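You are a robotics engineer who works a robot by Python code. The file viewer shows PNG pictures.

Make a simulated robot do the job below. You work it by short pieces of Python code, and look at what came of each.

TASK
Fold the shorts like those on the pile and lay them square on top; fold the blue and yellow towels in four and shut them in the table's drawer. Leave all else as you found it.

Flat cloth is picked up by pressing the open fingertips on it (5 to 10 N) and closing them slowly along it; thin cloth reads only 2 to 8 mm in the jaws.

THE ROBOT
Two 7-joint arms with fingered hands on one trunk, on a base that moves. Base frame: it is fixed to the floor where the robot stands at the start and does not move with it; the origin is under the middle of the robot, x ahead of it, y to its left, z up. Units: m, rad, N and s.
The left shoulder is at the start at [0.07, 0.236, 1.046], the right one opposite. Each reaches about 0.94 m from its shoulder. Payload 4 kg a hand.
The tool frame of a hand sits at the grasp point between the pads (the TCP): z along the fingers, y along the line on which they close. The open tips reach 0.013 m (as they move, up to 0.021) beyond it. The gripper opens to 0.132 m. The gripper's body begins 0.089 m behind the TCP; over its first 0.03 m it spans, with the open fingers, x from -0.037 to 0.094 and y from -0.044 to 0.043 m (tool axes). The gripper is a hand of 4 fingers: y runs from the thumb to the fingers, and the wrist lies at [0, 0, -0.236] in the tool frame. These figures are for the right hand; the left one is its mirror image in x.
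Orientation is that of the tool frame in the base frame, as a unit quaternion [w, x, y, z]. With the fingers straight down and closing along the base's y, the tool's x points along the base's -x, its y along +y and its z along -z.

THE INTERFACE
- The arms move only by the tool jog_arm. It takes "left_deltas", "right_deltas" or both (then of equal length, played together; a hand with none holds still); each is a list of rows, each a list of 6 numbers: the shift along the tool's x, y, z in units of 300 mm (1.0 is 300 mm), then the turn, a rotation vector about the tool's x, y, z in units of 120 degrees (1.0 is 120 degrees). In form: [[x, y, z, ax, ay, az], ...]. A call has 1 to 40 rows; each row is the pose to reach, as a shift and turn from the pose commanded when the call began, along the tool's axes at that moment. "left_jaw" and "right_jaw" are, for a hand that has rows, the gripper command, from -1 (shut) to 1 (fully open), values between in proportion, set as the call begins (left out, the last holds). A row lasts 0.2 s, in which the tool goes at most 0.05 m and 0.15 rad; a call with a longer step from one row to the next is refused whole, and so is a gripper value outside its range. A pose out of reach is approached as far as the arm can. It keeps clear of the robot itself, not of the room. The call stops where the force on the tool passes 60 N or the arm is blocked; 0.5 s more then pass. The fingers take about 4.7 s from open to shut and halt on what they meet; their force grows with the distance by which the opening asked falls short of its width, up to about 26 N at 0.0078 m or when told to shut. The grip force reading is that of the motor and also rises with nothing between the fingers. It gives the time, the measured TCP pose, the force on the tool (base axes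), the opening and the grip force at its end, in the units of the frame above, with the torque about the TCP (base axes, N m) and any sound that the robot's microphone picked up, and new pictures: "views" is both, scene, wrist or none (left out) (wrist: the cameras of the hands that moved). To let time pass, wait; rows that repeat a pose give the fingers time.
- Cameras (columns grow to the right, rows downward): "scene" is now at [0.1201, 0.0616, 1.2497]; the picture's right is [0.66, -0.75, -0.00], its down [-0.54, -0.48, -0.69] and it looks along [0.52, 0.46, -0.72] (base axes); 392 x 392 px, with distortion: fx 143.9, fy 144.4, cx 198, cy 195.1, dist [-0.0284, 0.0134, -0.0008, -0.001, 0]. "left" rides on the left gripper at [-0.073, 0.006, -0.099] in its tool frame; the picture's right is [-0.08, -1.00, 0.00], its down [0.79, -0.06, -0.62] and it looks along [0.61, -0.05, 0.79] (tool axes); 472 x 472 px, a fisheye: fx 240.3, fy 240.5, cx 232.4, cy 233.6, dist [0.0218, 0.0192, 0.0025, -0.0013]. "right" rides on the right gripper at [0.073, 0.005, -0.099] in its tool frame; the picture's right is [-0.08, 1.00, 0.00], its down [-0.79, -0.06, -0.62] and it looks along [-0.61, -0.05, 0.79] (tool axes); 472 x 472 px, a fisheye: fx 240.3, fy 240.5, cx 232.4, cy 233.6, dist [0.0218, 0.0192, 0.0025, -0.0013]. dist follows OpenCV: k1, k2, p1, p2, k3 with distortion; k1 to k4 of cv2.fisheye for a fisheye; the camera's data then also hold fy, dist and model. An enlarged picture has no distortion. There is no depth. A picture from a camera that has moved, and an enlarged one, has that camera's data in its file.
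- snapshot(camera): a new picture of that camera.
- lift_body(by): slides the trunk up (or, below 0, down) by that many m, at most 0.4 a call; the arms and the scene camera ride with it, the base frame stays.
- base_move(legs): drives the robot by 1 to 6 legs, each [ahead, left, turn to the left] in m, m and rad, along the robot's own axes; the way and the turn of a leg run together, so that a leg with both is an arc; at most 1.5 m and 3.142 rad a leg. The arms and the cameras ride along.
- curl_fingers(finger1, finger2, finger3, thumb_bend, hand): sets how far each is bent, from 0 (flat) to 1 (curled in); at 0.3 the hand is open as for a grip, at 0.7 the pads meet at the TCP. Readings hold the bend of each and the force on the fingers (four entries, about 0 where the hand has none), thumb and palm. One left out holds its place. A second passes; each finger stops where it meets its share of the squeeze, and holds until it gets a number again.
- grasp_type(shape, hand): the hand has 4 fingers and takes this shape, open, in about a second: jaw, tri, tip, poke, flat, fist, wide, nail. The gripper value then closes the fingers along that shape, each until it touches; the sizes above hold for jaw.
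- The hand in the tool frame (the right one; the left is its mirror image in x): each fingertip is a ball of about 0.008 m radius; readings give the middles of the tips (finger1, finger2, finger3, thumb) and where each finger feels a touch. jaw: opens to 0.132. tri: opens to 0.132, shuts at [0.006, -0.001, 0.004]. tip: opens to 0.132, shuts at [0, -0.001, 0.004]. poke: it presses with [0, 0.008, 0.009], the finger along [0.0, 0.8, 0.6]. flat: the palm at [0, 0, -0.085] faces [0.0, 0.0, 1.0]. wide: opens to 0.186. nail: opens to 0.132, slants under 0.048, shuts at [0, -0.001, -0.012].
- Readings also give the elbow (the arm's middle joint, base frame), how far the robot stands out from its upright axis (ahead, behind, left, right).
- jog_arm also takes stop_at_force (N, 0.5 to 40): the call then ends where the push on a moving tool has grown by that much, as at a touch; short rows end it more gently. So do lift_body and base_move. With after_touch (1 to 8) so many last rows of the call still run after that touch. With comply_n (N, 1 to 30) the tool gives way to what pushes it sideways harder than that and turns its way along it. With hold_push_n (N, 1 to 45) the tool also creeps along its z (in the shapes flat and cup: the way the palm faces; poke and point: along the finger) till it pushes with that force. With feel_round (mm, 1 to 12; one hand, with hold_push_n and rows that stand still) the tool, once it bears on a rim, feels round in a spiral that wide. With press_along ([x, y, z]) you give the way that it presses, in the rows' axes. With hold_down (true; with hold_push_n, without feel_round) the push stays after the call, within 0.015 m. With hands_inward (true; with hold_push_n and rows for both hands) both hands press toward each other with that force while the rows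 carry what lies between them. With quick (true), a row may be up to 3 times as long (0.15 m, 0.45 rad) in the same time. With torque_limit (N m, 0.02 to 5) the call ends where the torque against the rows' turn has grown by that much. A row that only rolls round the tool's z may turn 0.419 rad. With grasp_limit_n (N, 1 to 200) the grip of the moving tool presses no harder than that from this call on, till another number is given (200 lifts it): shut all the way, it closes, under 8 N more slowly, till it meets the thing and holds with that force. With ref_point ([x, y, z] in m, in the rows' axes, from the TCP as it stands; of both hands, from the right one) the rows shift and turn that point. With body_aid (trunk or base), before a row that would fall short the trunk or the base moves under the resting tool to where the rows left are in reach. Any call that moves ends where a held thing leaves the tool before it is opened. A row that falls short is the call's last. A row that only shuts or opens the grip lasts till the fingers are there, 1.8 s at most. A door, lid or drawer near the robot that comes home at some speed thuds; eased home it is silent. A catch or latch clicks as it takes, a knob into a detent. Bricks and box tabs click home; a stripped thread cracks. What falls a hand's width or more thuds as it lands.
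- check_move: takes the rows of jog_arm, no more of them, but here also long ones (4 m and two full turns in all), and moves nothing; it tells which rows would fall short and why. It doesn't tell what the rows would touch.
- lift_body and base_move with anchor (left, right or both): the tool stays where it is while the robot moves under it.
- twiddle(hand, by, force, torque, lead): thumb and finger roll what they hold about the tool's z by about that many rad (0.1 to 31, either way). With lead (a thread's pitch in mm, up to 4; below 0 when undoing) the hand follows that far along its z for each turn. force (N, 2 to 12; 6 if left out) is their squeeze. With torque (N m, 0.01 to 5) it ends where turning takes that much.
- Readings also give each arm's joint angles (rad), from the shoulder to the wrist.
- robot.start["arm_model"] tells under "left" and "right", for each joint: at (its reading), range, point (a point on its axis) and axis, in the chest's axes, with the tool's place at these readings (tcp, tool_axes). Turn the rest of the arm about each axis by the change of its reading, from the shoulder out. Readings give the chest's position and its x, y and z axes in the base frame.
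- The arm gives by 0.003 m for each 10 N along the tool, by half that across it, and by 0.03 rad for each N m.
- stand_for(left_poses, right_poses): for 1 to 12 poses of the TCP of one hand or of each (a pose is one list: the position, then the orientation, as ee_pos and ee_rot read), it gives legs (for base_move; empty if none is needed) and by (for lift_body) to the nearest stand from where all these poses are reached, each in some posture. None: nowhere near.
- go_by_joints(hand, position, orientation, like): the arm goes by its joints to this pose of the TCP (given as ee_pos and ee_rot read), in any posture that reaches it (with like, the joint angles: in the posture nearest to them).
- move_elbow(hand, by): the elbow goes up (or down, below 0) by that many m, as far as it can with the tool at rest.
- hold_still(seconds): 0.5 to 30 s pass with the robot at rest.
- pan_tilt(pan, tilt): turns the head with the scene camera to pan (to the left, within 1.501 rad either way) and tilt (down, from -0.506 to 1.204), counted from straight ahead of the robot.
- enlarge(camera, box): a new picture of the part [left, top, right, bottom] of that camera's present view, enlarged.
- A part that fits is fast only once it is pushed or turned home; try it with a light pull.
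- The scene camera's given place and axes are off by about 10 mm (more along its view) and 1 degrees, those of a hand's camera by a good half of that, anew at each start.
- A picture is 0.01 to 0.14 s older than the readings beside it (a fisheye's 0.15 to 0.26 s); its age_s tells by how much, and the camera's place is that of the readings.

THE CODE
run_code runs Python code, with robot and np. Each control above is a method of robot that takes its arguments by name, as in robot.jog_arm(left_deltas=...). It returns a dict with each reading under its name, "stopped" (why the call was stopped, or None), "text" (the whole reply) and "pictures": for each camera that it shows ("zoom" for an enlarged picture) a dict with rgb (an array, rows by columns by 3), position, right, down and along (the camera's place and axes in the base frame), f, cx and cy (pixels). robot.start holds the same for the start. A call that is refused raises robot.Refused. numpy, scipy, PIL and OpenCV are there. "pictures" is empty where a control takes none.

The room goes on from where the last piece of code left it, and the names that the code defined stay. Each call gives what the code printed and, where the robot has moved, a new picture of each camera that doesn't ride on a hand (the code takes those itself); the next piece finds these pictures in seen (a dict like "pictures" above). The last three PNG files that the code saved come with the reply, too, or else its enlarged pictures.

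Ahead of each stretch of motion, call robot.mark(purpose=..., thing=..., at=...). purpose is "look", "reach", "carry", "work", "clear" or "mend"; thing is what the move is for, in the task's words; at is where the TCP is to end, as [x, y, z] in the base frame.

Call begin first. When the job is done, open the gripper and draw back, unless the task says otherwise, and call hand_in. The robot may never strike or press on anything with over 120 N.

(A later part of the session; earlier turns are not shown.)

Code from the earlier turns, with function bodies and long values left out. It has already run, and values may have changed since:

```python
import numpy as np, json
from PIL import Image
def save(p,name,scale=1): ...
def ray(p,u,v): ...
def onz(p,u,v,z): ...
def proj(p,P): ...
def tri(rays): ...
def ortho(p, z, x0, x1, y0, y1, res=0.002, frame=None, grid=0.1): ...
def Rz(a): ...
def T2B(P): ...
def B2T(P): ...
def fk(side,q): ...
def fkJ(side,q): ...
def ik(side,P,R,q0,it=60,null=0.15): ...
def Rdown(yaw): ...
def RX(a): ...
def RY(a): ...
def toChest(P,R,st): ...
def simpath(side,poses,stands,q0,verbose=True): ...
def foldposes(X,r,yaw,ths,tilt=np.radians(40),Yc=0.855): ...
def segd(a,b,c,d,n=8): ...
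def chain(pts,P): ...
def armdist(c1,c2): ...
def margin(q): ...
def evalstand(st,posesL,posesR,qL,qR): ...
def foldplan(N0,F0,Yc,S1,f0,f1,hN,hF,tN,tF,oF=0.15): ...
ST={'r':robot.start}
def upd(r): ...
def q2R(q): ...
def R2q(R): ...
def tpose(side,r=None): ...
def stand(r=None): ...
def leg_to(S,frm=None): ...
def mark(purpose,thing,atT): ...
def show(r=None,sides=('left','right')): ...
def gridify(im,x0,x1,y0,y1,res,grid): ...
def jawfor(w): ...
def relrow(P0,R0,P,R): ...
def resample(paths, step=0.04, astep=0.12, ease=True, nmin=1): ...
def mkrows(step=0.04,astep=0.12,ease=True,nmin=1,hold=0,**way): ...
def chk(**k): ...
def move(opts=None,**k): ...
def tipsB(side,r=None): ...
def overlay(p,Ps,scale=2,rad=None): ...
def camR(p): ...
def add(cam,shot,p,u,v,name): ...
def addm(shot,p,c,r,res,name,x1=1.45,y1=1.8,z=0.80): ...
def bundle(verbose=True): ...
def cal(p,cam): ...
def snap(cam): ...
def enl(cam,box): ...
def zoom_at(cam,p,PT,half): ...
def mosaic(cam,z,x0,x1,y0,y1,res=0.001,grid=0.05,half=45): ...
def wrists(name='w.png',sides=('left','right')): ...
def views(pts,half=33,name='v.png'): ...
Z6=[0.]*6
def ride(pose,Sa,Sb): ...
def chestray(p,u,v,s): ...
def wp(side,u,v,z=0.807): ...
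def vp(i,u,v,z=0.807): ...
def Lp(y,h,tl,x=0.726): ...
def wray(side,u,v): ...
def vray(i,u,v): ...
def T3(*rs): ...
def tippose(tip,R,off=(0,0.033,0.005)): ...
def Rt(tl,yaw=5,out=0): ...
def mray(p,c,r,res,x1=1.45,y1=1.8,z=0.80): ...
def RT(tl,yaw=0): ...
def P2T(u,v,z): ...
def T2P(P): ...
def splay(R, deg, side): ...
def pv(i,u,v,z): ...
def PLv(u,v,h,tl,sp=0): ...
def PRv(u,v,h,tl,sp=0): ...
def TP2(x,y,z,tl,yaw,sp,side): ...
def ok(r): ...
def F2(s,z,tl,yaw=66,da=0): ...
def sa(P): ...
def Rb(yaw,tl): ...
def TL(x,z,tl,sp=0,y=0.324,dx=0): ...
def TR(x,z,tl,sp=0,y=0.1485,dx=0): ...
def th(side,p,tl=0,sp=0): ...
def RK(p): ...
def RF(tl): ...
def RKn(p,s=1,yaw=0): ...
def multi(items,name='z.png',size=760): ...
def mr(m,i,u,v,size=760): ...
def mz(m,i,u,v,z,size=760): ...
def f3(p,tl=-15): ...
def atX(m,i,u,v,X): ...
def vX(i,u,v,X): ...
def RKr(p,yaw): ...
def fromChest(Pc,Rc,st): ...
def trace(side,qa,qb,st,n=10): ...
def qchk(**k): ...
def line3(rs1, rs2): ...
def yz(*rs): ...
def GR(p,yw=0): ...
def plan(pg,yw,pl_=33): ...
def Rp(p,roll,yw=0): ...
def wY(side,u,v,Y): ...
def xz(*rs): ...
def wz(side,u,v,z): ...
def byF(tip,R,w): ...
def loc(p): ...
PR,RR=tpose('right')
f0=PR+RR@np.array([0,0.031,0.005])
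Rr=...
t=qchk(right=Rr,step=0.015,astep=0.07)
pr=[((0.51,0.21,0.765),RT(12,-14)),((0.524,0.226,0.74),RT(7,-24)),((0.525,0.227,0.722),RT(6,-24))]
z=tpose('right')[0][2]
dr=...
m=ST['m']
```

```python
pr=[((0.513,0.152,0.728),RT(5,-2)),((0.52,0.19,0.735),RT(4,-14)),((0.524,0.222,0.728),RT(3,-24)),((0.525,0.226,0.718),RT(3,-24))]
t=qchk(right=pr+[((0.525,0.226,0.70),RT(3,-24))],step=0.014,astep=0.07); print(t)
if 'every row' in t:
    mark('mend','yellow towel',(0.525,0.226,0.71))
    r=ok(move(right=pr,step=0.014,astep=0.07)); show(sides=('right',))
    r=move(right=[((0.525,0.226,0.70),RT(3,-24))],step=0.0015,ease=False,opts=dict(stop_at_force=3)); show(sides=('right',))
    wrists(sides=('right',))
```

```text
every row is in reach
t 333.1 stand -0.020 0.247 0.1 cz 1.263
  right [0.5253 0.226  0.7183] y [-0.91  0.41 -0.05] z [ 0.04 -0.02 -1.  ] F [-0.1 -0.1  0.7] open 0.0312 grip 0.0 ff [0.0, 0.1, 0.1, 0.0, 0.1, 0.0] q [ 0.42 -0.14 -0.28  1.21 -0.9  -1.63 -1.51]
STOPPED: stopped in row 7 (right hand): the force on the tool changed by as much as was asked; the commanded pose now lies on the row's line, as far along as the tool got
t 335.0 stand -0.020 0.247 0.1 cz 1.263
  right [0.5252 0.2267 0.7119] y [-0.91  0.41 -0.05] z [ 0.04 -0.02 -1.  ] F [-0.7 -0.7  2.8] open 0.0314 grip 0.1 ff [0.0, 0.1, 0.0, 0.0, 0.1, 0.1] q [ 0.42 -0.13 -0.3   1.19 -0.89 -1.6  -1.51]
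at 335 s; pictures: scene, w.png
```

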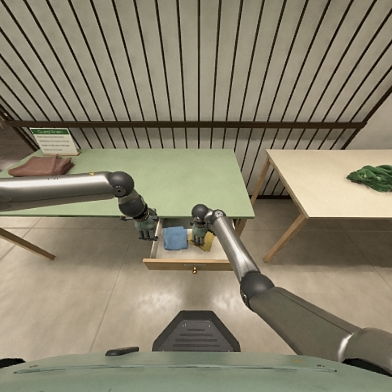

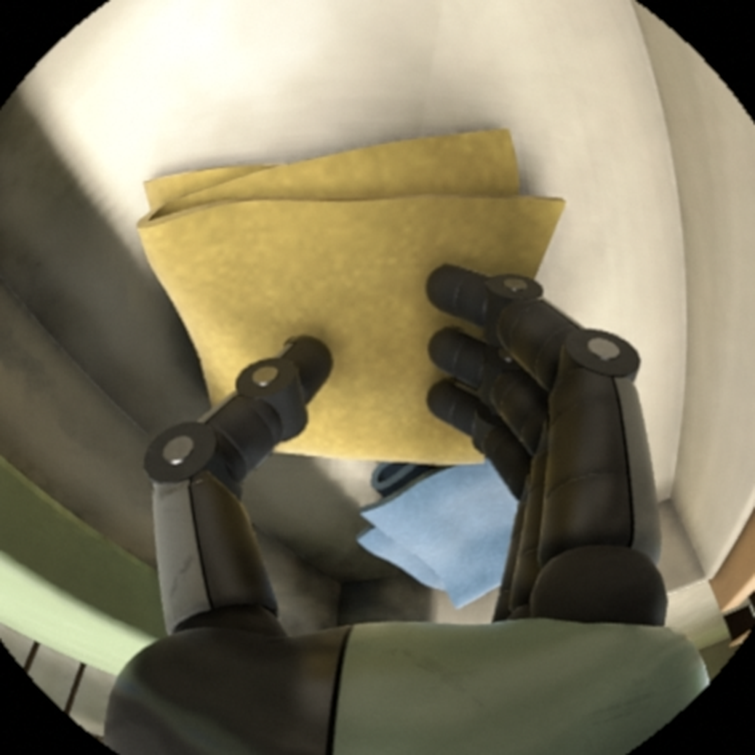

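```python
z=tpose('right')[0][2]
dr=[((0.519,0.185,z),RT(3,-12)),((0.51,0.145,z),RT(3,0))]
mark('carry','yellow towel',dr[-1][0])
r=move(right=dr,step=0.01,astep=0.05,opts=dict(hold_push_n=4)); show(sides=('right',))
wrists(); multi([('scene',(0.53,0.27,0.70),40),('right',(0.53,0.30,0.69),50)],'z.png'); m=ST['m']
```

```text
t 337.7 stand -0.020 0.247 0.1 cz 1.263
  right [0.5102 0.1448 0.7063] y [-1.   -0.   -0.06] z [ 0.06  0.   -1.  ] F [-0.1  1.6  3. ] open 0.0317 grip 0.0 ff [0.1, 0.0, 0.0, 0.0, 0.0, 0.1] q [ 0.34 -0.08 -0.07  1.31 -1.25 -1.63 -1.82]
at 338 s; pictures: scene, w.png, z.png
```

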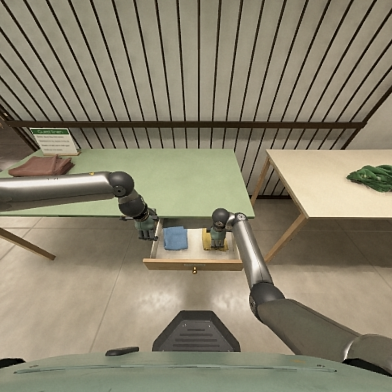

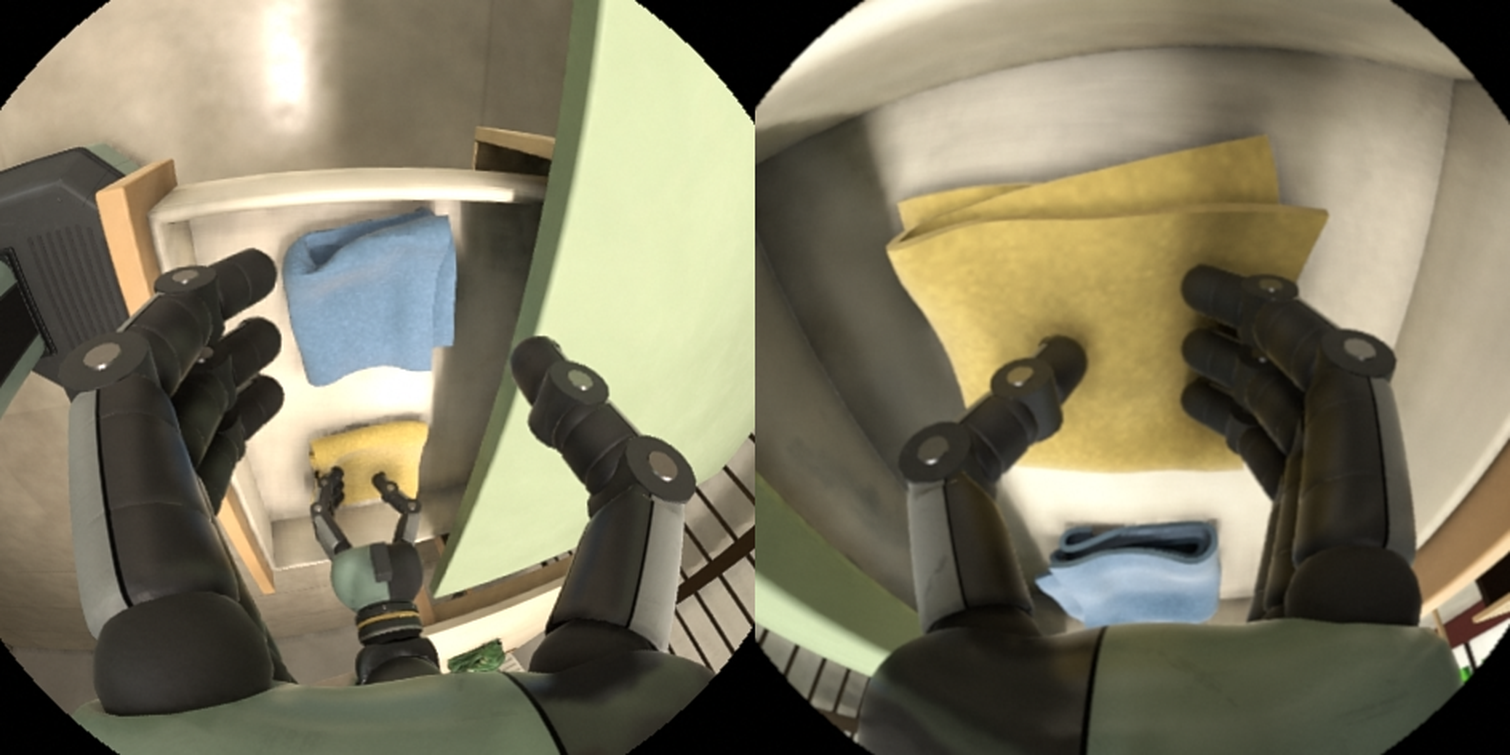

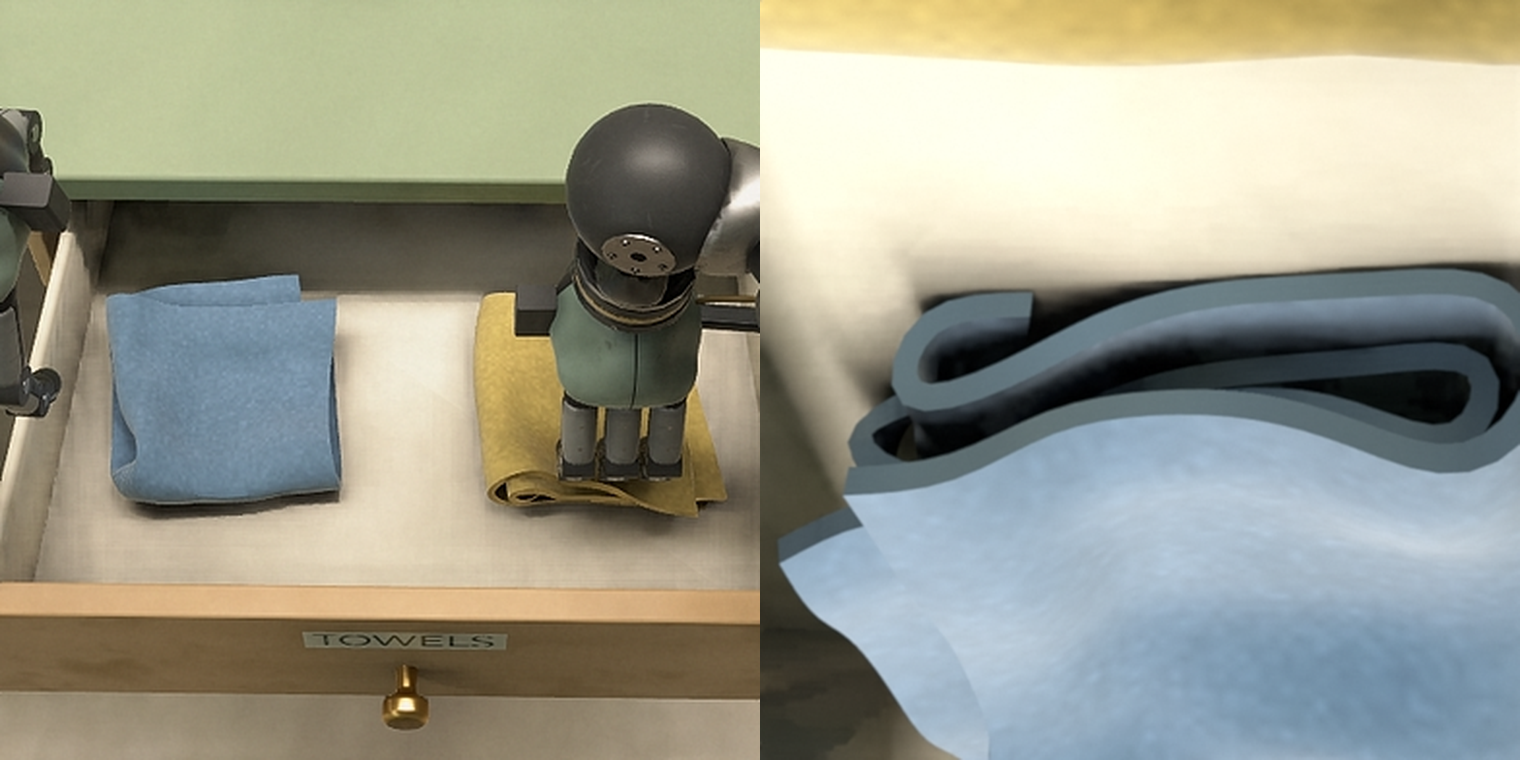

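```python
print('tail end',mz(m,1,1030,305,0.685),'loop',mz(m,1,893,370,0.692),'fold',wp('right',1217,540,0.695))
RD=Rdown(np.radians(270))
Ll=[((0.494,0.41,0.85),Rp(9,215)),((0.498,0.375,0.79),Rp(2,260)),((0.499,0.366,0.75),RD),((0.499,0.366,0.722),RD)]
t=qchk(left=Ll+[((0.499,0.366,0.705),RD),((0.44,0.366,0.708),RD)],step=0.025,astep=0.12); print(t)
if 'every row' in t:
    mark('mend','blue towel',(0.499,0.366,0.712))
    r=ok(move(left=Ll,step=0.022,astep=0.11,opts=dict(left_jaw=jawfor(0.04)))); show(sides=('left',))
    r=move(left=[((0.499,0.366,0.70),RD)],step=0.0018,ease=False,opts=dict(stop_at_force=3)); show(sides=('left',))
    wrists(); multi([('scene',(0.53,0.33,0.70),30),('right',(0.53,0.30,0.69),50)],'z.png'); m=ST['m']
```

```text
tail end [0.55  0.298 0.685] loop [0.573 0.306 0.692] fold [0.468 0.294 0.695]
every row is in reach
t 341.8 stand -0.020 0.247 0.1 cz 1.262
  left [0.4989 0.3661 0.7221] y [ 0. -1. -0.] z [ 0.  0. -1.] F [-0.2 -0.2  0.3] open 0.0403 grip 0.1 ff [0.0, 0.0, 0.0, 0.0, 0.0, 0.0] q [ 1.25  0.39 -1.8   1.39 -1.17 -0.24  1.  ]
STOPPED: stopped in row 9 (left hand): the force on the tool changed by as much as was asked; the commanded pose now lies on the row's line, as far along as the tool got
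t 344.1 stand -0.020 0.247 0.1 cz 1.262
  left [0.499  0.3654 0.711 ] y [ 0. -1. -0.] z [ 0.  0. -1.] F [ 0.4 -0.7  1.5] open 0.0393 grip 0.1 ff [0.0, 0.1, 0.0, 0.1, 0.0, 0.0] q [ 1.23  0.38 -1.81  1.36 -1.15 -0.24  0.98]
at 344 s; pictures: scene, w.png, z.png
```

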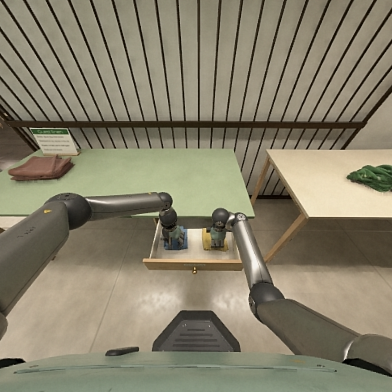

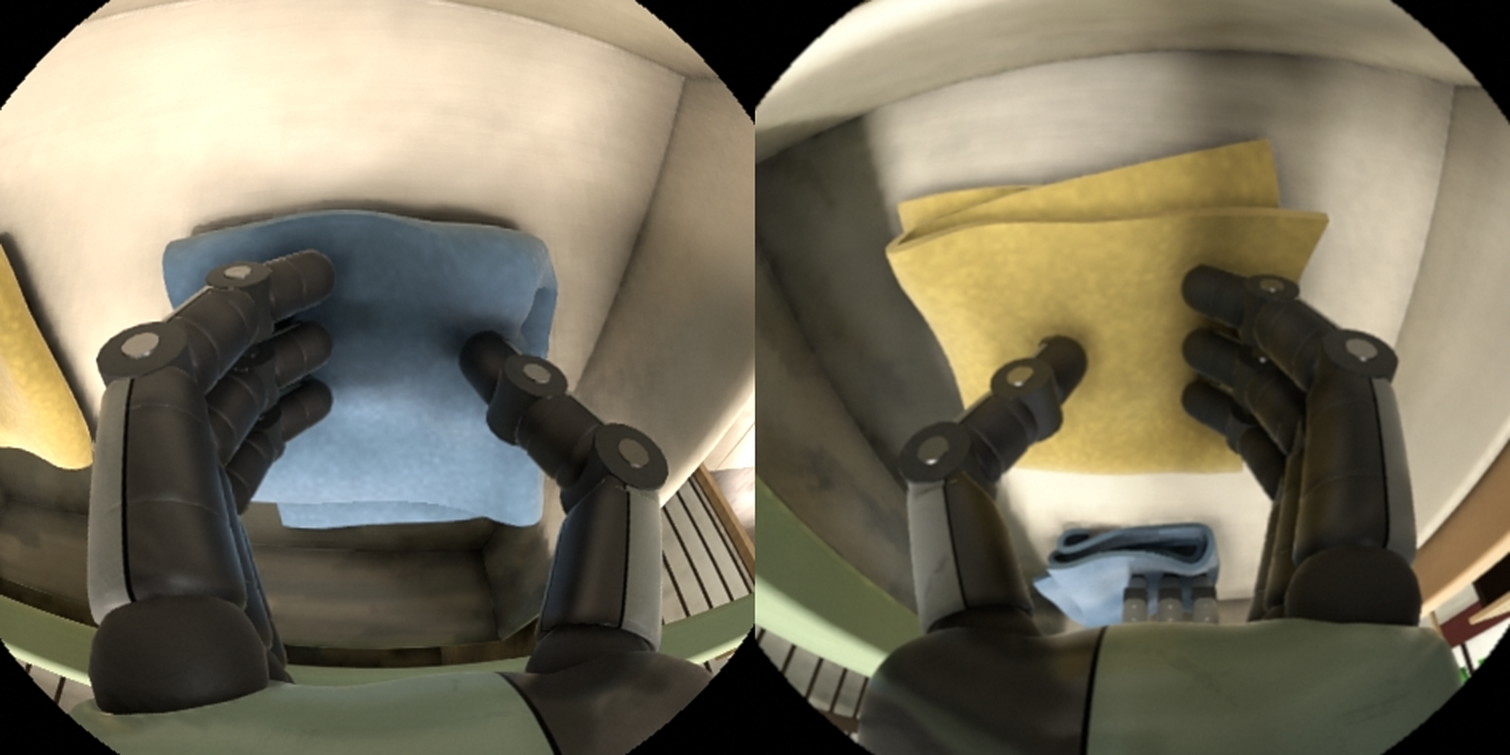

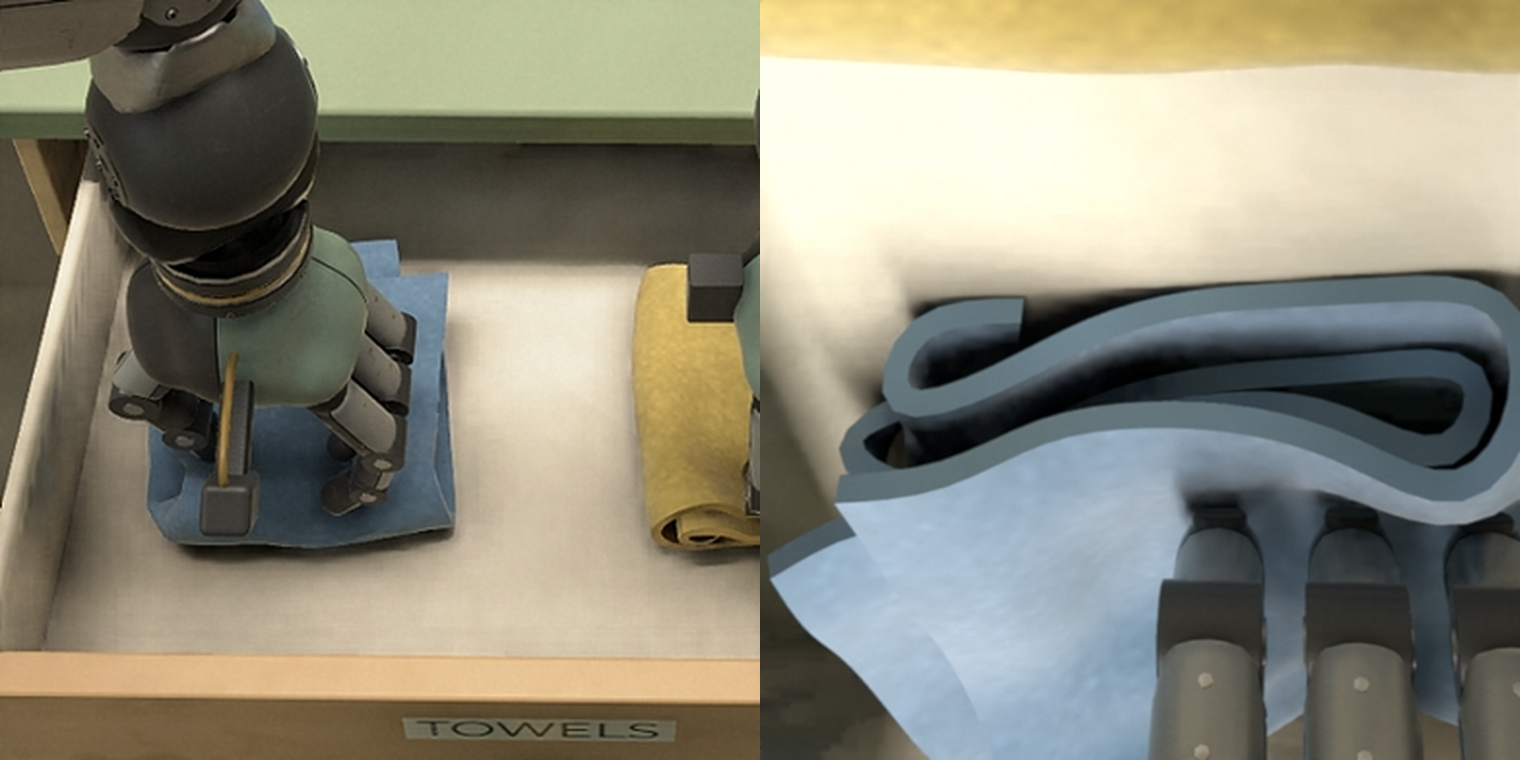

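```python
P,R=tpose('left')
mark('mend','blue towel',P+[-0.057,0,0])
r=move(left=[(P+[-0.03,0,-0.001],RD)],step=0.004,opts=dict(hold_push_n=3)); show(sides=('left',))
multi([('scene',(0.50,0.33,0.70),30),('right',(0.52,0.30,0.69),55)],'z.png'); m=ST['m']
```

```text
t 346.6 stand -0.020 0.247 0.1 cz 1.262
  left [0.4687 0.3655 0.7097] y [-0.01 -1.   -0.  ] z [-0.01  0.   -1.  ] F [1.7 0.4 2.4] open 0.0401 grip 0.0 ff [0.0, 0.0, 0.0, 0.1, 0.0, 0.0] q [ 1.21  0.42 -1.81  1.47 -1.16 -0.29  1.03]
at 347 s; pictures: scene, z.png
```

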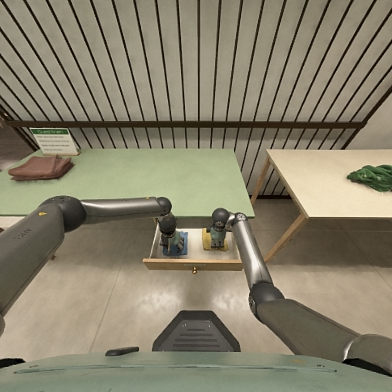

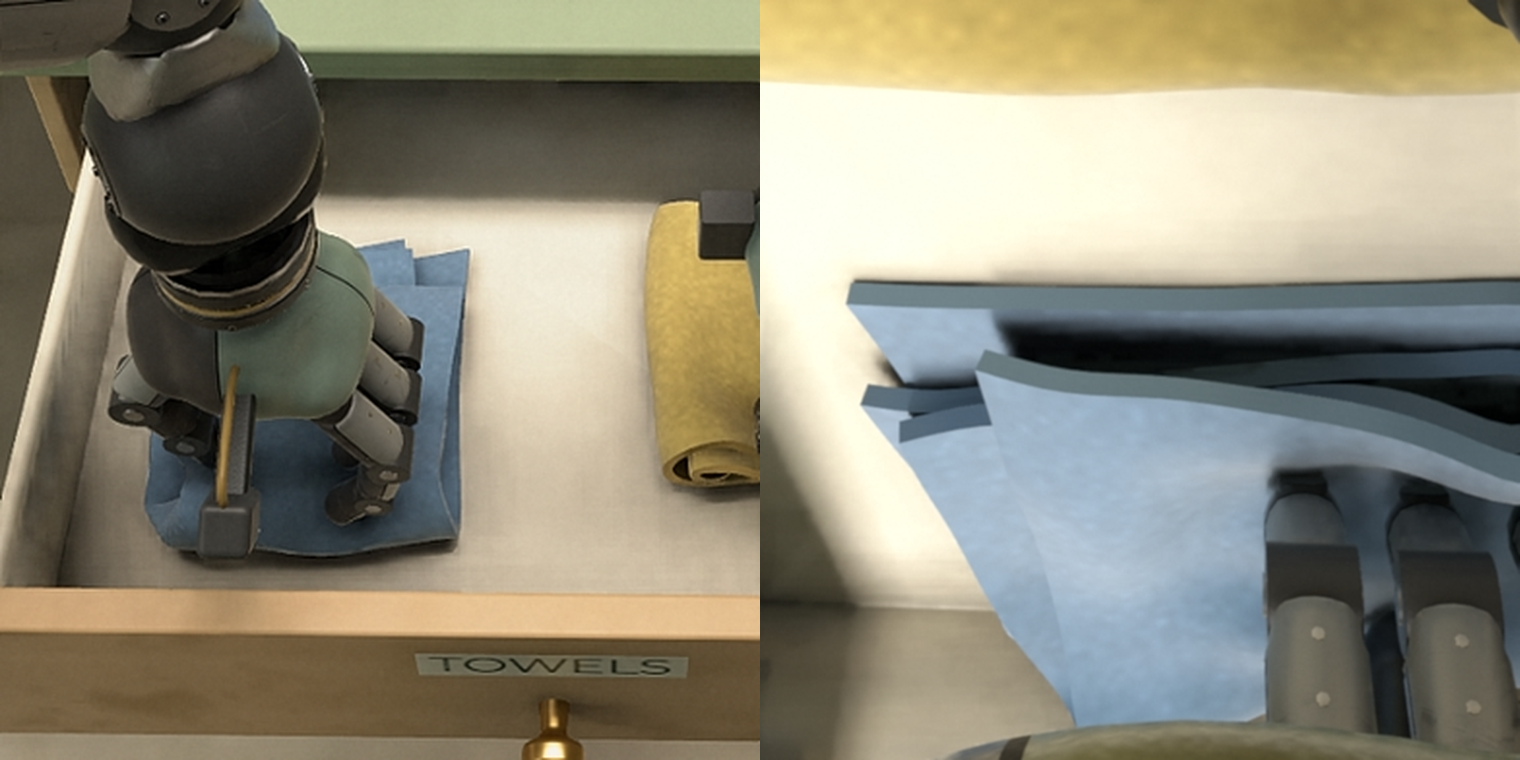

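```python
PL,RL=tpose('left'); PR,RR=tpose('right')
RPU=Rp(53,270)
Ll=[(PL+[0,0,0.018],RD),(PL+[0,0,0.06],RD),((0.445,0.362,0.818),Rp(9,270)),((0.36,0.355,0.826),Rp(24,270)),((0.318,0.35,0.775),Rp(41,270)),((0.332,0.348,0.708),RPU)]
Rr=[(PR+[0,0,0.018],RR),(PR+[0,0,0.06],RR),((0.495,0.135,0.83),RT(10,0)),((0.47,0.09,0.875),RT(18,0)),((0.445,0.04,0.895),RT(25,0)),((0.43,0.01,0.90),RT(30,0))]
push=[((0.47,0.348,0.708),RPU),((0.605,0.348,0.708),RPU)]
r=robot.check_move(**mkrows(left=Ll+push,right=Rr+[Rr[-1]]*2,step=0.03,astep=0.1)); print(r['text'])
if 'every row' in r['text']:
    mark('clear','blue and yellow towels',Ll[-1][0])
    r=move(left=Ll,right=Rr,step=0.025,astep=0.09); show()
    wrists(); multi([('scene',(0.50,0.36,0.69),22),('scene',(0.52,0.14,0.69),22)],'z.png'); m=ST['m']
```

```text
left hand would fall short: row 11, 12, 13, 14, 15, 16, 17 (row 11: joint 3, 5 at its end (1 is at the shoulder); short by 0.022 m and 0.105 rad; another posture of the arm reaches the last pose; with body_aid the robot looks for a place from which the rows are in reach)
right hand would fall short: row 13, 14, 15, 16, 17, 18, 19, 20, 21, 22, 23, 24 (row 13: the arm would meet the robot's body; short by 0.006 m and 0.017 rad; another posture of the arm reaches the last pose; with body_aid the robot looks for a place from which the rows are in reach)
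left fingertips at the last pose, as now bent (base frame): [[0.456, 0.5, 0.686], [0.468, 0.505, 0.705], [0.482, 0.51, 0.722], [0.449, 0.559, 0.705]]
right fingertips at the last pose, as now bent (base frame): [[0.393, 0.125, 0.883], [0.385, 0.146, 0.884], [0.377, 0.168, 0.884], [0.425, 0.16, 0.909]]
at 347 s; pictures: scene
```

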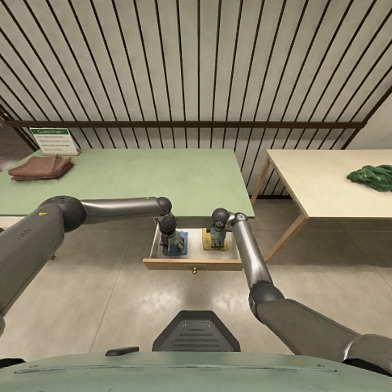

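```python
def short(r): return [l[:140] for l in r['text'].split('\n') if 'fingertips' not in l]
print('left pushes')
for p,yw,Y in [(45,0,0.348),(45,8,0.348),(40,0,0.36),(45,0,0.40),(50,-10,0.40),(38,0,0.40)]:
    Rq=Rp(p,270,yw)
    Ll=[(PL+[0,0,0.018],RD),(PL+[0,0,0.06],RD),((0.445,0.365,0.815),Rp(7,270)),((0.36,(Y+0.365)/2,0.818),Rp(16,270,yw*.4)),((0.32,Y,0.77),Rp(p*0.62,270,yw*.8)),((0.332,Y,0.705),Rp(p-5,270,yw)),((0.47,Y,0.705),Rq),((0.605,Y,0.705),Rq)]
    print(p,yw,Y,short(robot.check_move(**mkrows(left=Ll,step=0.03,astep=0.1))))
print('right parks')
for e in [((0.50,0.13,0.87),RT(25,0)),((0.52,0.08,0.87),RT(30,10)),((0.50,0.10,0.88),RT(40,15))]:
    print(e[0],short(robot.check_move(**mkrows(right=[(PR+[0,0,0.018],RR),(PR+[0,0,0.06],RR),((0.505,0.138,0.825),RT(12,2)),e],step=0.03,astep=0.1))))
print('right pushes')
for p,yw,Y in [(55,0,0.15),(60,10,0.15),(55,10,0.10)]:
    Rq=Rp(p,90,yw)
    Rr=[(PR+[0,0,0.018],RR),(PR+[0,0,0.06],RR),((0.48,0.145,0.825),Rp(15,160)),((0.37,Y,0.83),Rp(35,115,yw*.4)),((0.32,Y,0.775),Rp(p-8,95,yw*.8)),((0.332,Y,0.708),Rq),((0.47,Y,0.708),Rq),((0.605,Y,0.708),Rq)]
    print(p,yw,Y,short(robot.check_move(**mkrows(right=Rr,step=0.03,astep=0.1))))
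```

```text
left pushes
45 0 0.348 ['left hand would fall short: row 12 (row 12: joint 3, 5 at its end (1 is at the shoulder); short by 0.013 m and 0.052 rad; another posture of']
45 8 0.348 ['left hand would fall short: row 12, 13 (row 12: joint 3, 5 at its end (1 is at the shoulder); short by 0.018 m and 0.07 rad; another posture']
40 0 0.36 ['every row is in reach']
45 0 0.4 ['left hand would fall short: row 14, 15, 16, 17, 18, 19 (row 14: joint 3 at its end (1 is at the shoulder); short by 0.023 m and 0.017 rad; a']
50 -10 0.4 ['left hand would fall short: row 11, 12, 13, 14, 15, 16, 17, 18, 19, 20, 21, 22, 23, 24 (row 11: joint 3 at its end (1 is at the shoulder); s']
38 0 0.4 ['every row is in reach']
right parks
(0.5, 0.13, 0.87) ['every row is in reach']
(0.52, 0.08, 0.87) ['every row is in reach']
(0.5, 0.1, 0.88) ['every row is in reach']
right pushes
55 0 0.15 ['right hand would fall short: row 28, 29 (row 28: joint 3 at its end (1 is at the shoulder); short by 0.017 m and 0.0 rad; another posture of']
60 10 0.15 ['right hand would fall short: row 25, 26, 27, 28, 29, 30, 31, 32 (row 25: joint 3, 5 at its end (1 is at the shoulder); short by 0.021 m and ']
55 10 0.1 ['right hand would fall short: row 23, 24, 25, 26, 27, 28, 29, 30, 31, 32 (row 23: joint 3, 5 at its end (1 is at the shoulder); short by 0.01']
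at 347 s; pictures: scene
```

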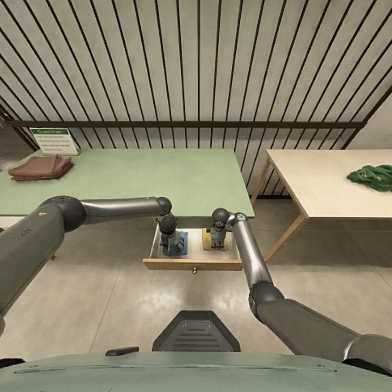

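```python
YP=0.36
Ll=[(PL+[0,0,0.018],RD),(PL+[0,0,0.06],RD),((0.445,0.365,0.815),Rp(7,270)),((0.36,0.362,0.818),Rp(16,270)),((0.32,YP,0.77),Rp(25,270)),((0.328,YP,0.704),Rp(35,270))]
Rr=[(PR+[0,0,0.018],RR),(PR+[0,0,0.06],RR),((0.505,0.138,0.825),RT(12,2)),((0.513,0.105,0.86),RT(22,6)),((0.518,0.085,0.872),RT(28,9)),((0.52,0.08,0.875),RT(30,10))]
push=[((0.47,YP,0.702),Rp(42,270)),((0.605,YP,0.70),Rp(47,270))]
r=robot.check_move(**mkrows(left=Ll+push,right=Rr+[Rr[-1]]*2,step=0.025,astep=0.1)); print(short(r))
if 'every row' in r['text']:
    mark('clear','blue and yellow towels',Ll[-1][0])
    r=move(left=Ll,right=Rr,step=0.025,astep=0.09); show()
    wrists(); multi([('scene',(0.50,0.36,0.69),22),('right',(0.52,0.15,0.69),110)],'z.png'); m=ST['m']
```

```text
['every row is in reach']
t 351.2 stand -0.020 0.247 0.1 cz 1.263
  left [0.3286 0.3602 0.7028] y [ 0. -1.  0.] z [ 0.57 -0.   -0.82] F [0.6 0.1 0.4] open 0.0393 grip 0.2 ff [0.1, 0.0, 0.1, 0.0, 0.0, 0.0] q [ 1.13  0.24 -2.31  2.01 -1.26 -1.33  1.99]
  right [0.5202 0.0793 0.8747] y [-0.86 -0.15 -0.5 ] z [ 0.49  0.08 -0.87] F [-0.6  0.3  0.1] open 0.0315 grip 0.1 ff [0.1, 0.1, 0.1, 0.0, 0.0, 0.1] q [ 0.02 -0.17  0.08  2.12 -0.55 -1.62 -2.89]
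at 351 s; pictures: scene, w.png, z.png
```

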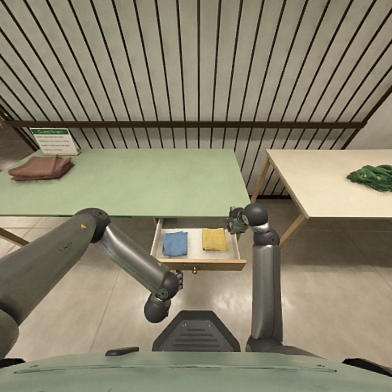

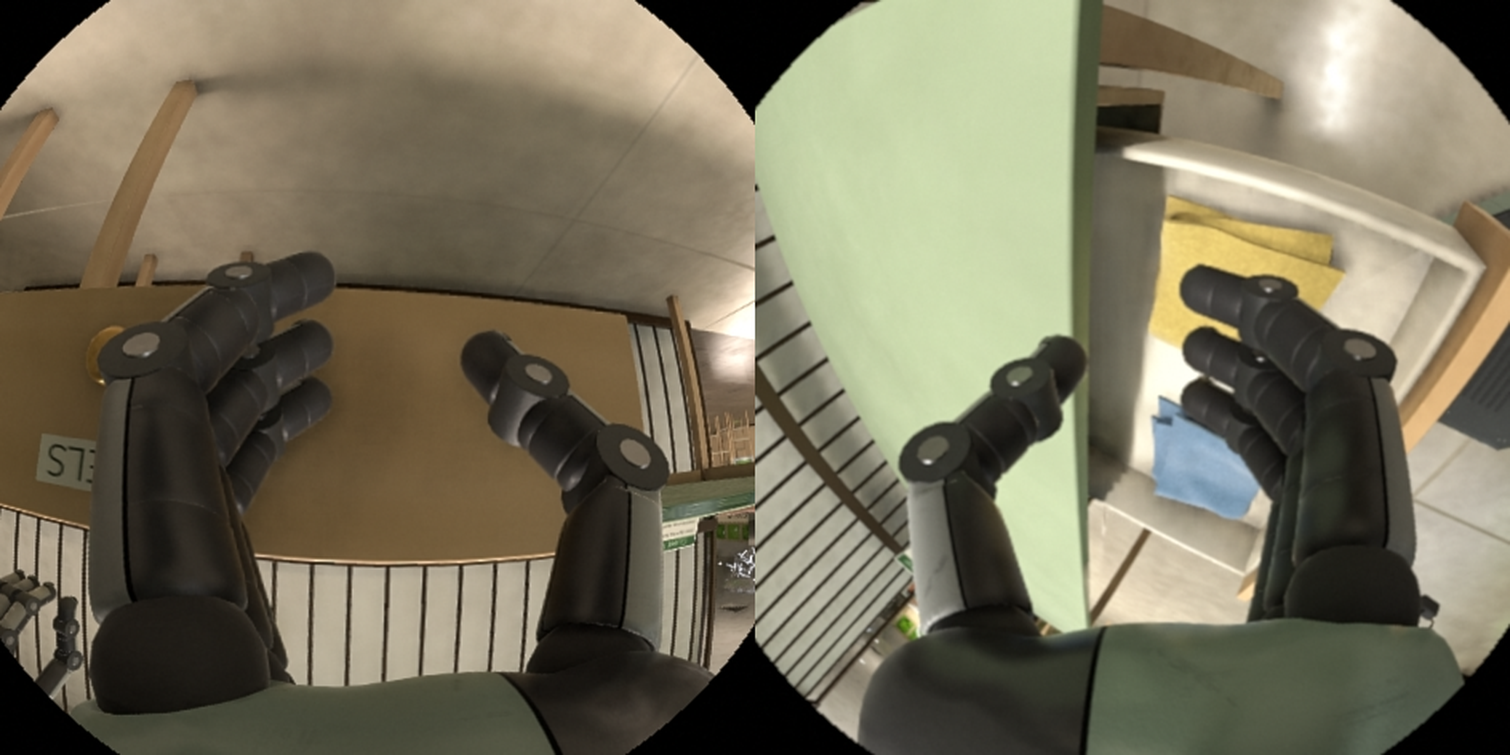

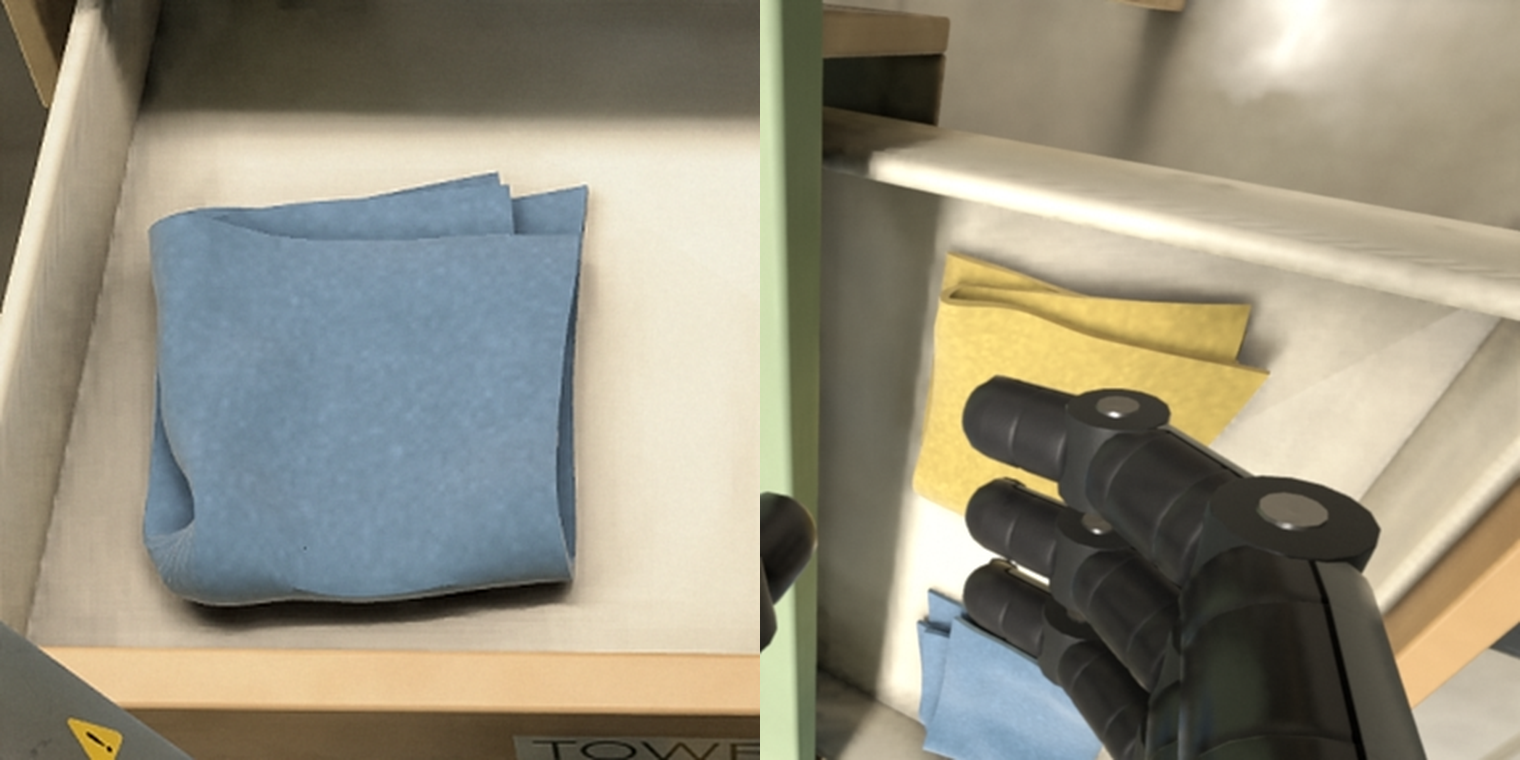

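```python
im=mosaic('scene',0.70,0.38,0.66,0.0,0.50,res=0.0004,grid=0.05,half=30)
(im if isinstance(im,Image.Image) else Image.fromarray(im)).save('m.png')
p=snap('scene'); z=enl('scene',[2,125,82,205]); Image.fromarray(z['rgb']).resize((800,800),Image.LANCZOS).save('z.png')
```

```text
at 351 s; pictures: m.png, z.png
```

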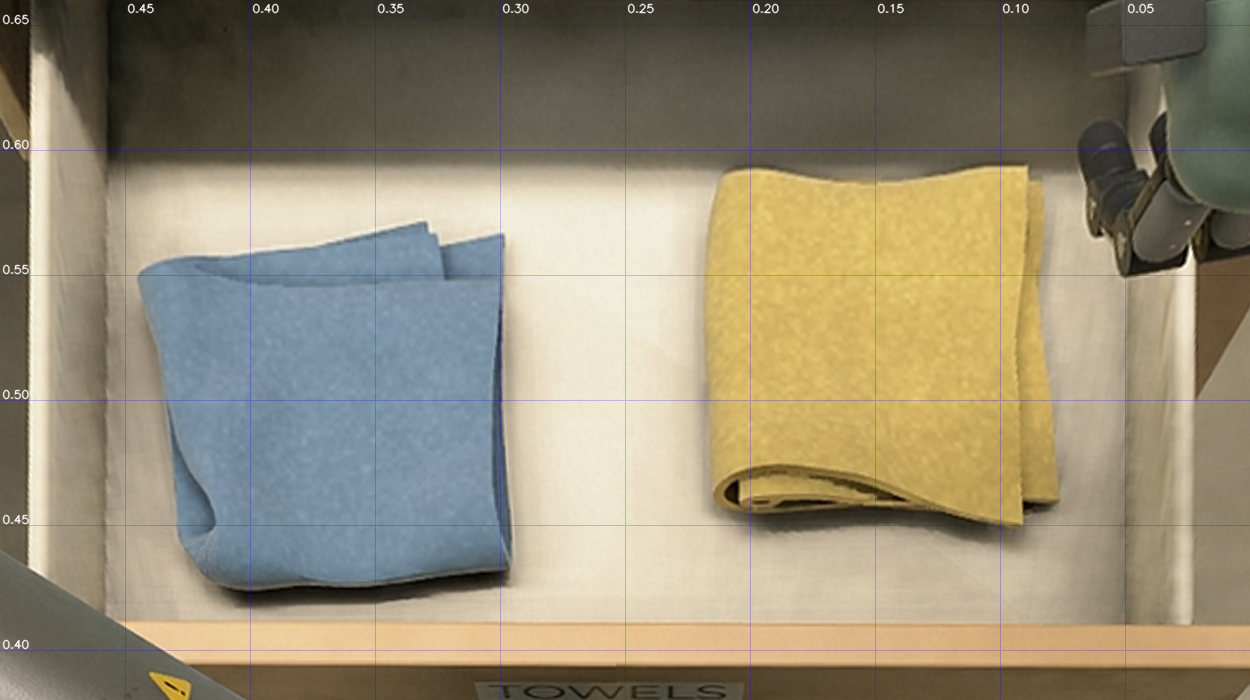

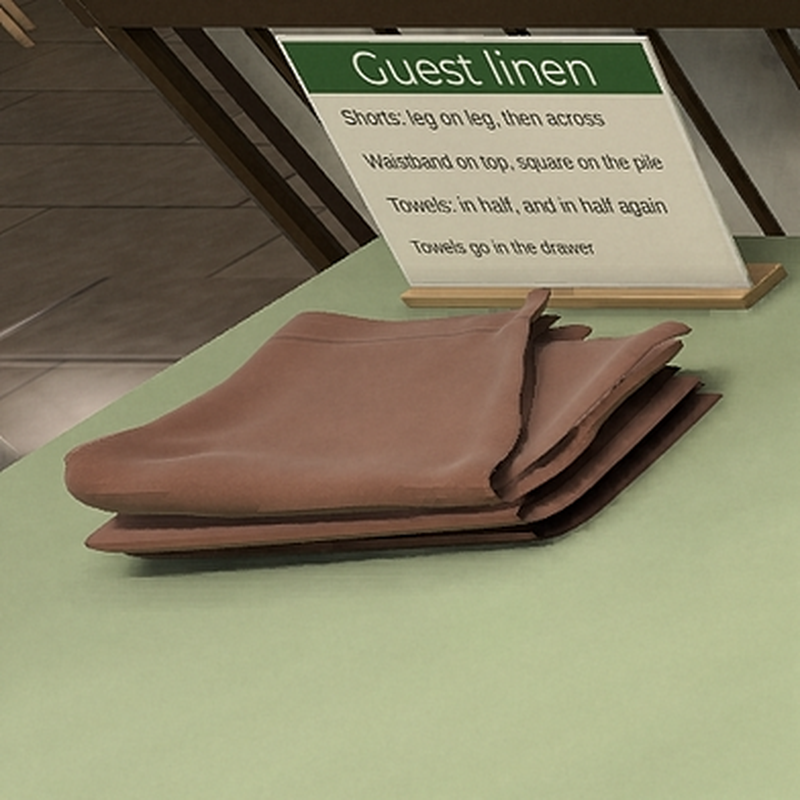

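```python
mark('work','drawer',(0.597,YP,0.70))
PL,RL=tpose('left')
xs=list(np.cumsum([0.004,0.005,0.005,0.007,0.011]+[0.0145]*13+[0.011,0.007,0.004]))
poses=[(np.array([PL[0]+x,YP,0.703-0.003*x/0.25]),Rp(35+12*x/0.25,270)) for x in xs]; print(poses[-1][0],len(poses))
rows=[relrow(PL,RL,P,R) for P,R in poses]
t=robot.check_move(left_deltas=rows)['text'].split('\n')[0]; print(t)
if 'every row' in t:
    r=ok(upd(robot.jog_arm(left_deltas=rows))); show(sides=('left',))
    P,R=tpose('left')
    r=move(left=[(np.array([0.606,YP,0.70]),R)],step=0.0025,ease=False,opts=dict(stop_at_force=7)); show(sides=('left',))
    print([l for l in r['text'].split('\n') if not l.startswith(('left_','right_'))])
    wrists(); views([(0.62,0.25,0.73)],half=50)
```

```text
[0.5711024 0.36      0.70009  ] 21
every row is in reach
t 355.6 stand -0.020 0.247 0.1 cz 1.263
  left [0.5699 0.3592 0.7007] y [-0. -1.  0.] z [ 0.73 -0.   -0.68] F [-2.7 -0.7 -0.8] open 0.0393 grip 0.1 ff [0.1, 0.0, 2.6, 0.0, 0.1, 0.1] q [ 1.22  0.4  -2.26  1.58 -0.14 -1.02  0.75]
STOPPED: stopped in row 15 (left hand): the force on the tool changed by as much as was asked; the commanded pose now lies on the row's line, as far along as the tool got
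t 359.0 stand -0.020 0.247 0.1 cz 1.263
  left [0.5959 0.359  0.7007] y [-0.01 -1.    0.  ] z [ 0.73 -0.01 -0.69] F [-3.5 -0.1  0.8] open 0.0391 grip 0.0 ff [0.0, 0.0, 3.9, 0.1, 0.0, 0.1] q [ 1.22  0.39 -2.23  1.5  -0.16 -0.95  0.73]
['time: 359.0', "left joints allow a turn about the tool's z of: [4.189, -4.712]", 'trunk travel left (down, up): [-0.74, 0.2]', 'robot x, y, heading: [-0.101, 0.2261, 0.34]', 'stands out: [0.65, 0.29, 0.43, 0.3]', 'chest position: [-0.0979, 0.2297, 1.2628]', 'chest axes: [[0.9437, 0.3309, -0.001], [-0.3309, 0.9437, -0.0001], [0.0009, 0.0004, 1.0]]', 'head pan, tilt: [-0.002, 0.801]', 'heard: thud', "stopped in row 15 (left hand): the force on the tool changed by as much as was asked; the commanded pose now lies on the row's line, as far along as the tool got"]
at 359 s; pictures: scene, w.png, v.png
```

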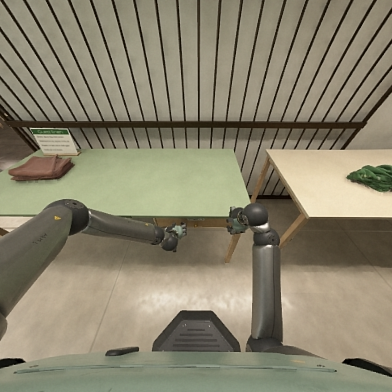

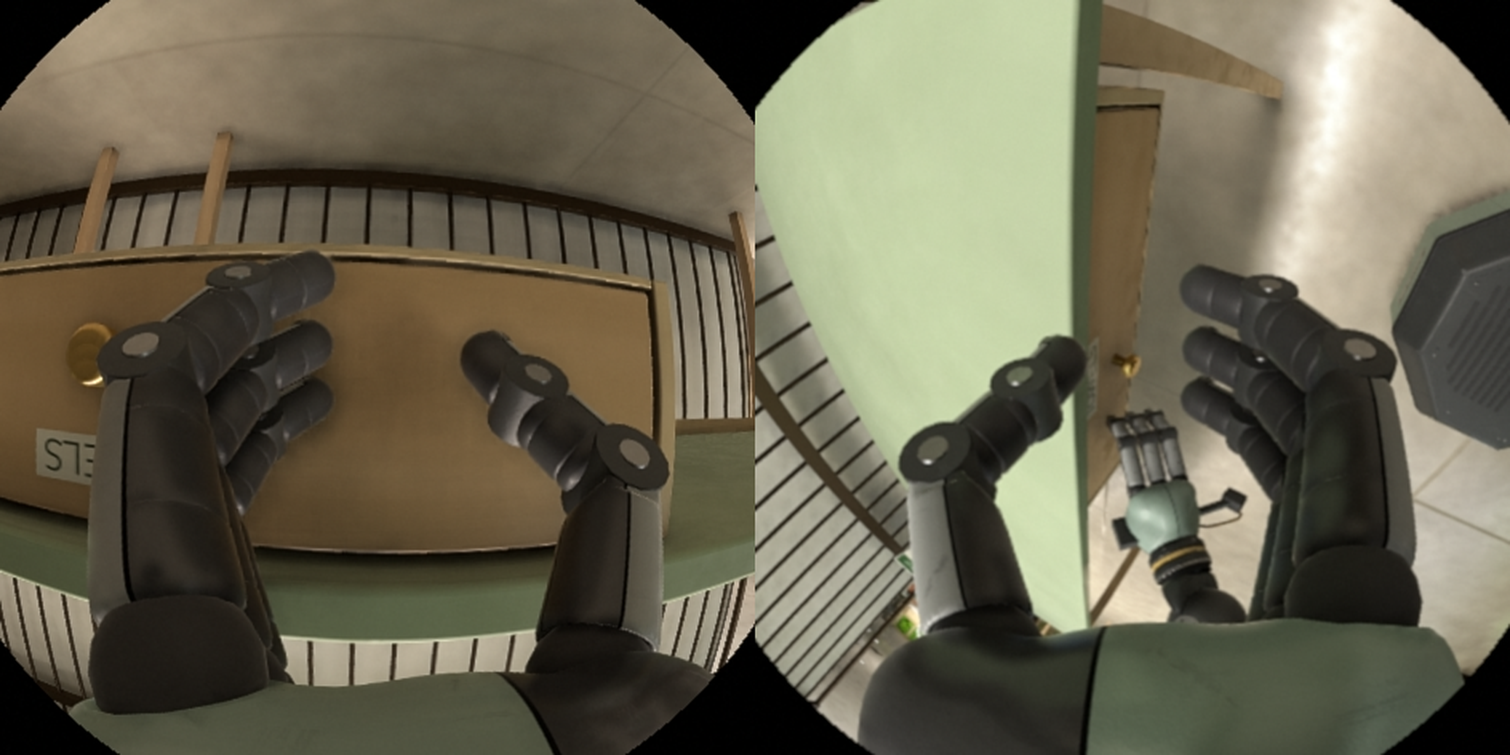

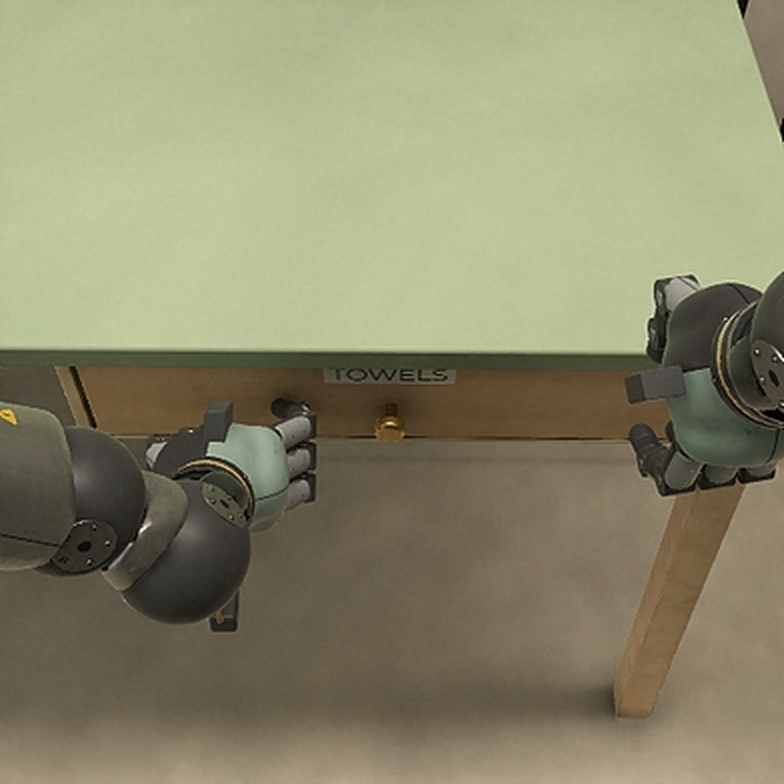

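```python
PL,RL=tpose('left'); PR,RR=tpose('right')
Ll=[(PL+[-0.03,0,0],RL),((0.50,0.385,0.73),Rp(40,270)),((0.44,0.42,0.80),Rp(25,270))]
Rr=[(PR+[-0.003,0,0.004],RR),(PR+[-0.015,0.002,0.012],RR),(PR+[-0.03,0.005,0.02],RR)]
r=robot.check_move(**mkrows(left=Ll,right=Rr,step=0.014,astep=0.05)); print(short(r))
if 'every row' not in r['text']:
    Rr=[(PR,RR)]*3; r=robot.check_move(**mkrows(left=Ll,right=Rr,step=0.014,astep=0.05)); print(short(r))
if 'every row' in r['text']:
    mark('clear','drawer',Ll[-1][0])
    r=move(left=Ll,right=Rr,step=0.014,astep=0.05,opts=dict(left_jaw=1,right_jaw=1)); show(); print([l for l in r['text'].split('\n') if 'heard' in l])
    wrists(); views([(0.62,0.25,0.72),(0.8,0.25,0.0)],half=42)
```

```text
['every row is in reach']
t 362.9 stand -0.020 0.247 0.1 cz 1.263
  left [0.4409 0.4204 0.7992] y [ 0. -1.  0.] z [ 0.43 -0.   -0.9 ] F [ 0.1 -0.3  0.1] open 0.1319 grip 0.1 ff [0.1, 0.0, 0.1, 0.0, 0.0, 0.0] q [ 1.24  0.77 -1.8   2.12 -1.12 -0.87  1.23]
  right [0.4903 0.0847 0.8953] y [-0.85 -0.15 -0.5 ] z [ 0.49  0.08 -0.87] F [-0.6  0.4  0.1] open 0.1317 grip 0.1 ff [0.1, 0.0, 0.0, 0.1, 0.1, 0.0] q [-0.04 -0.17  0.02  2.24 -0.44 -1.69 -2.96]
[]
at 363 s; pictures: scene, w.png, v.png
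```

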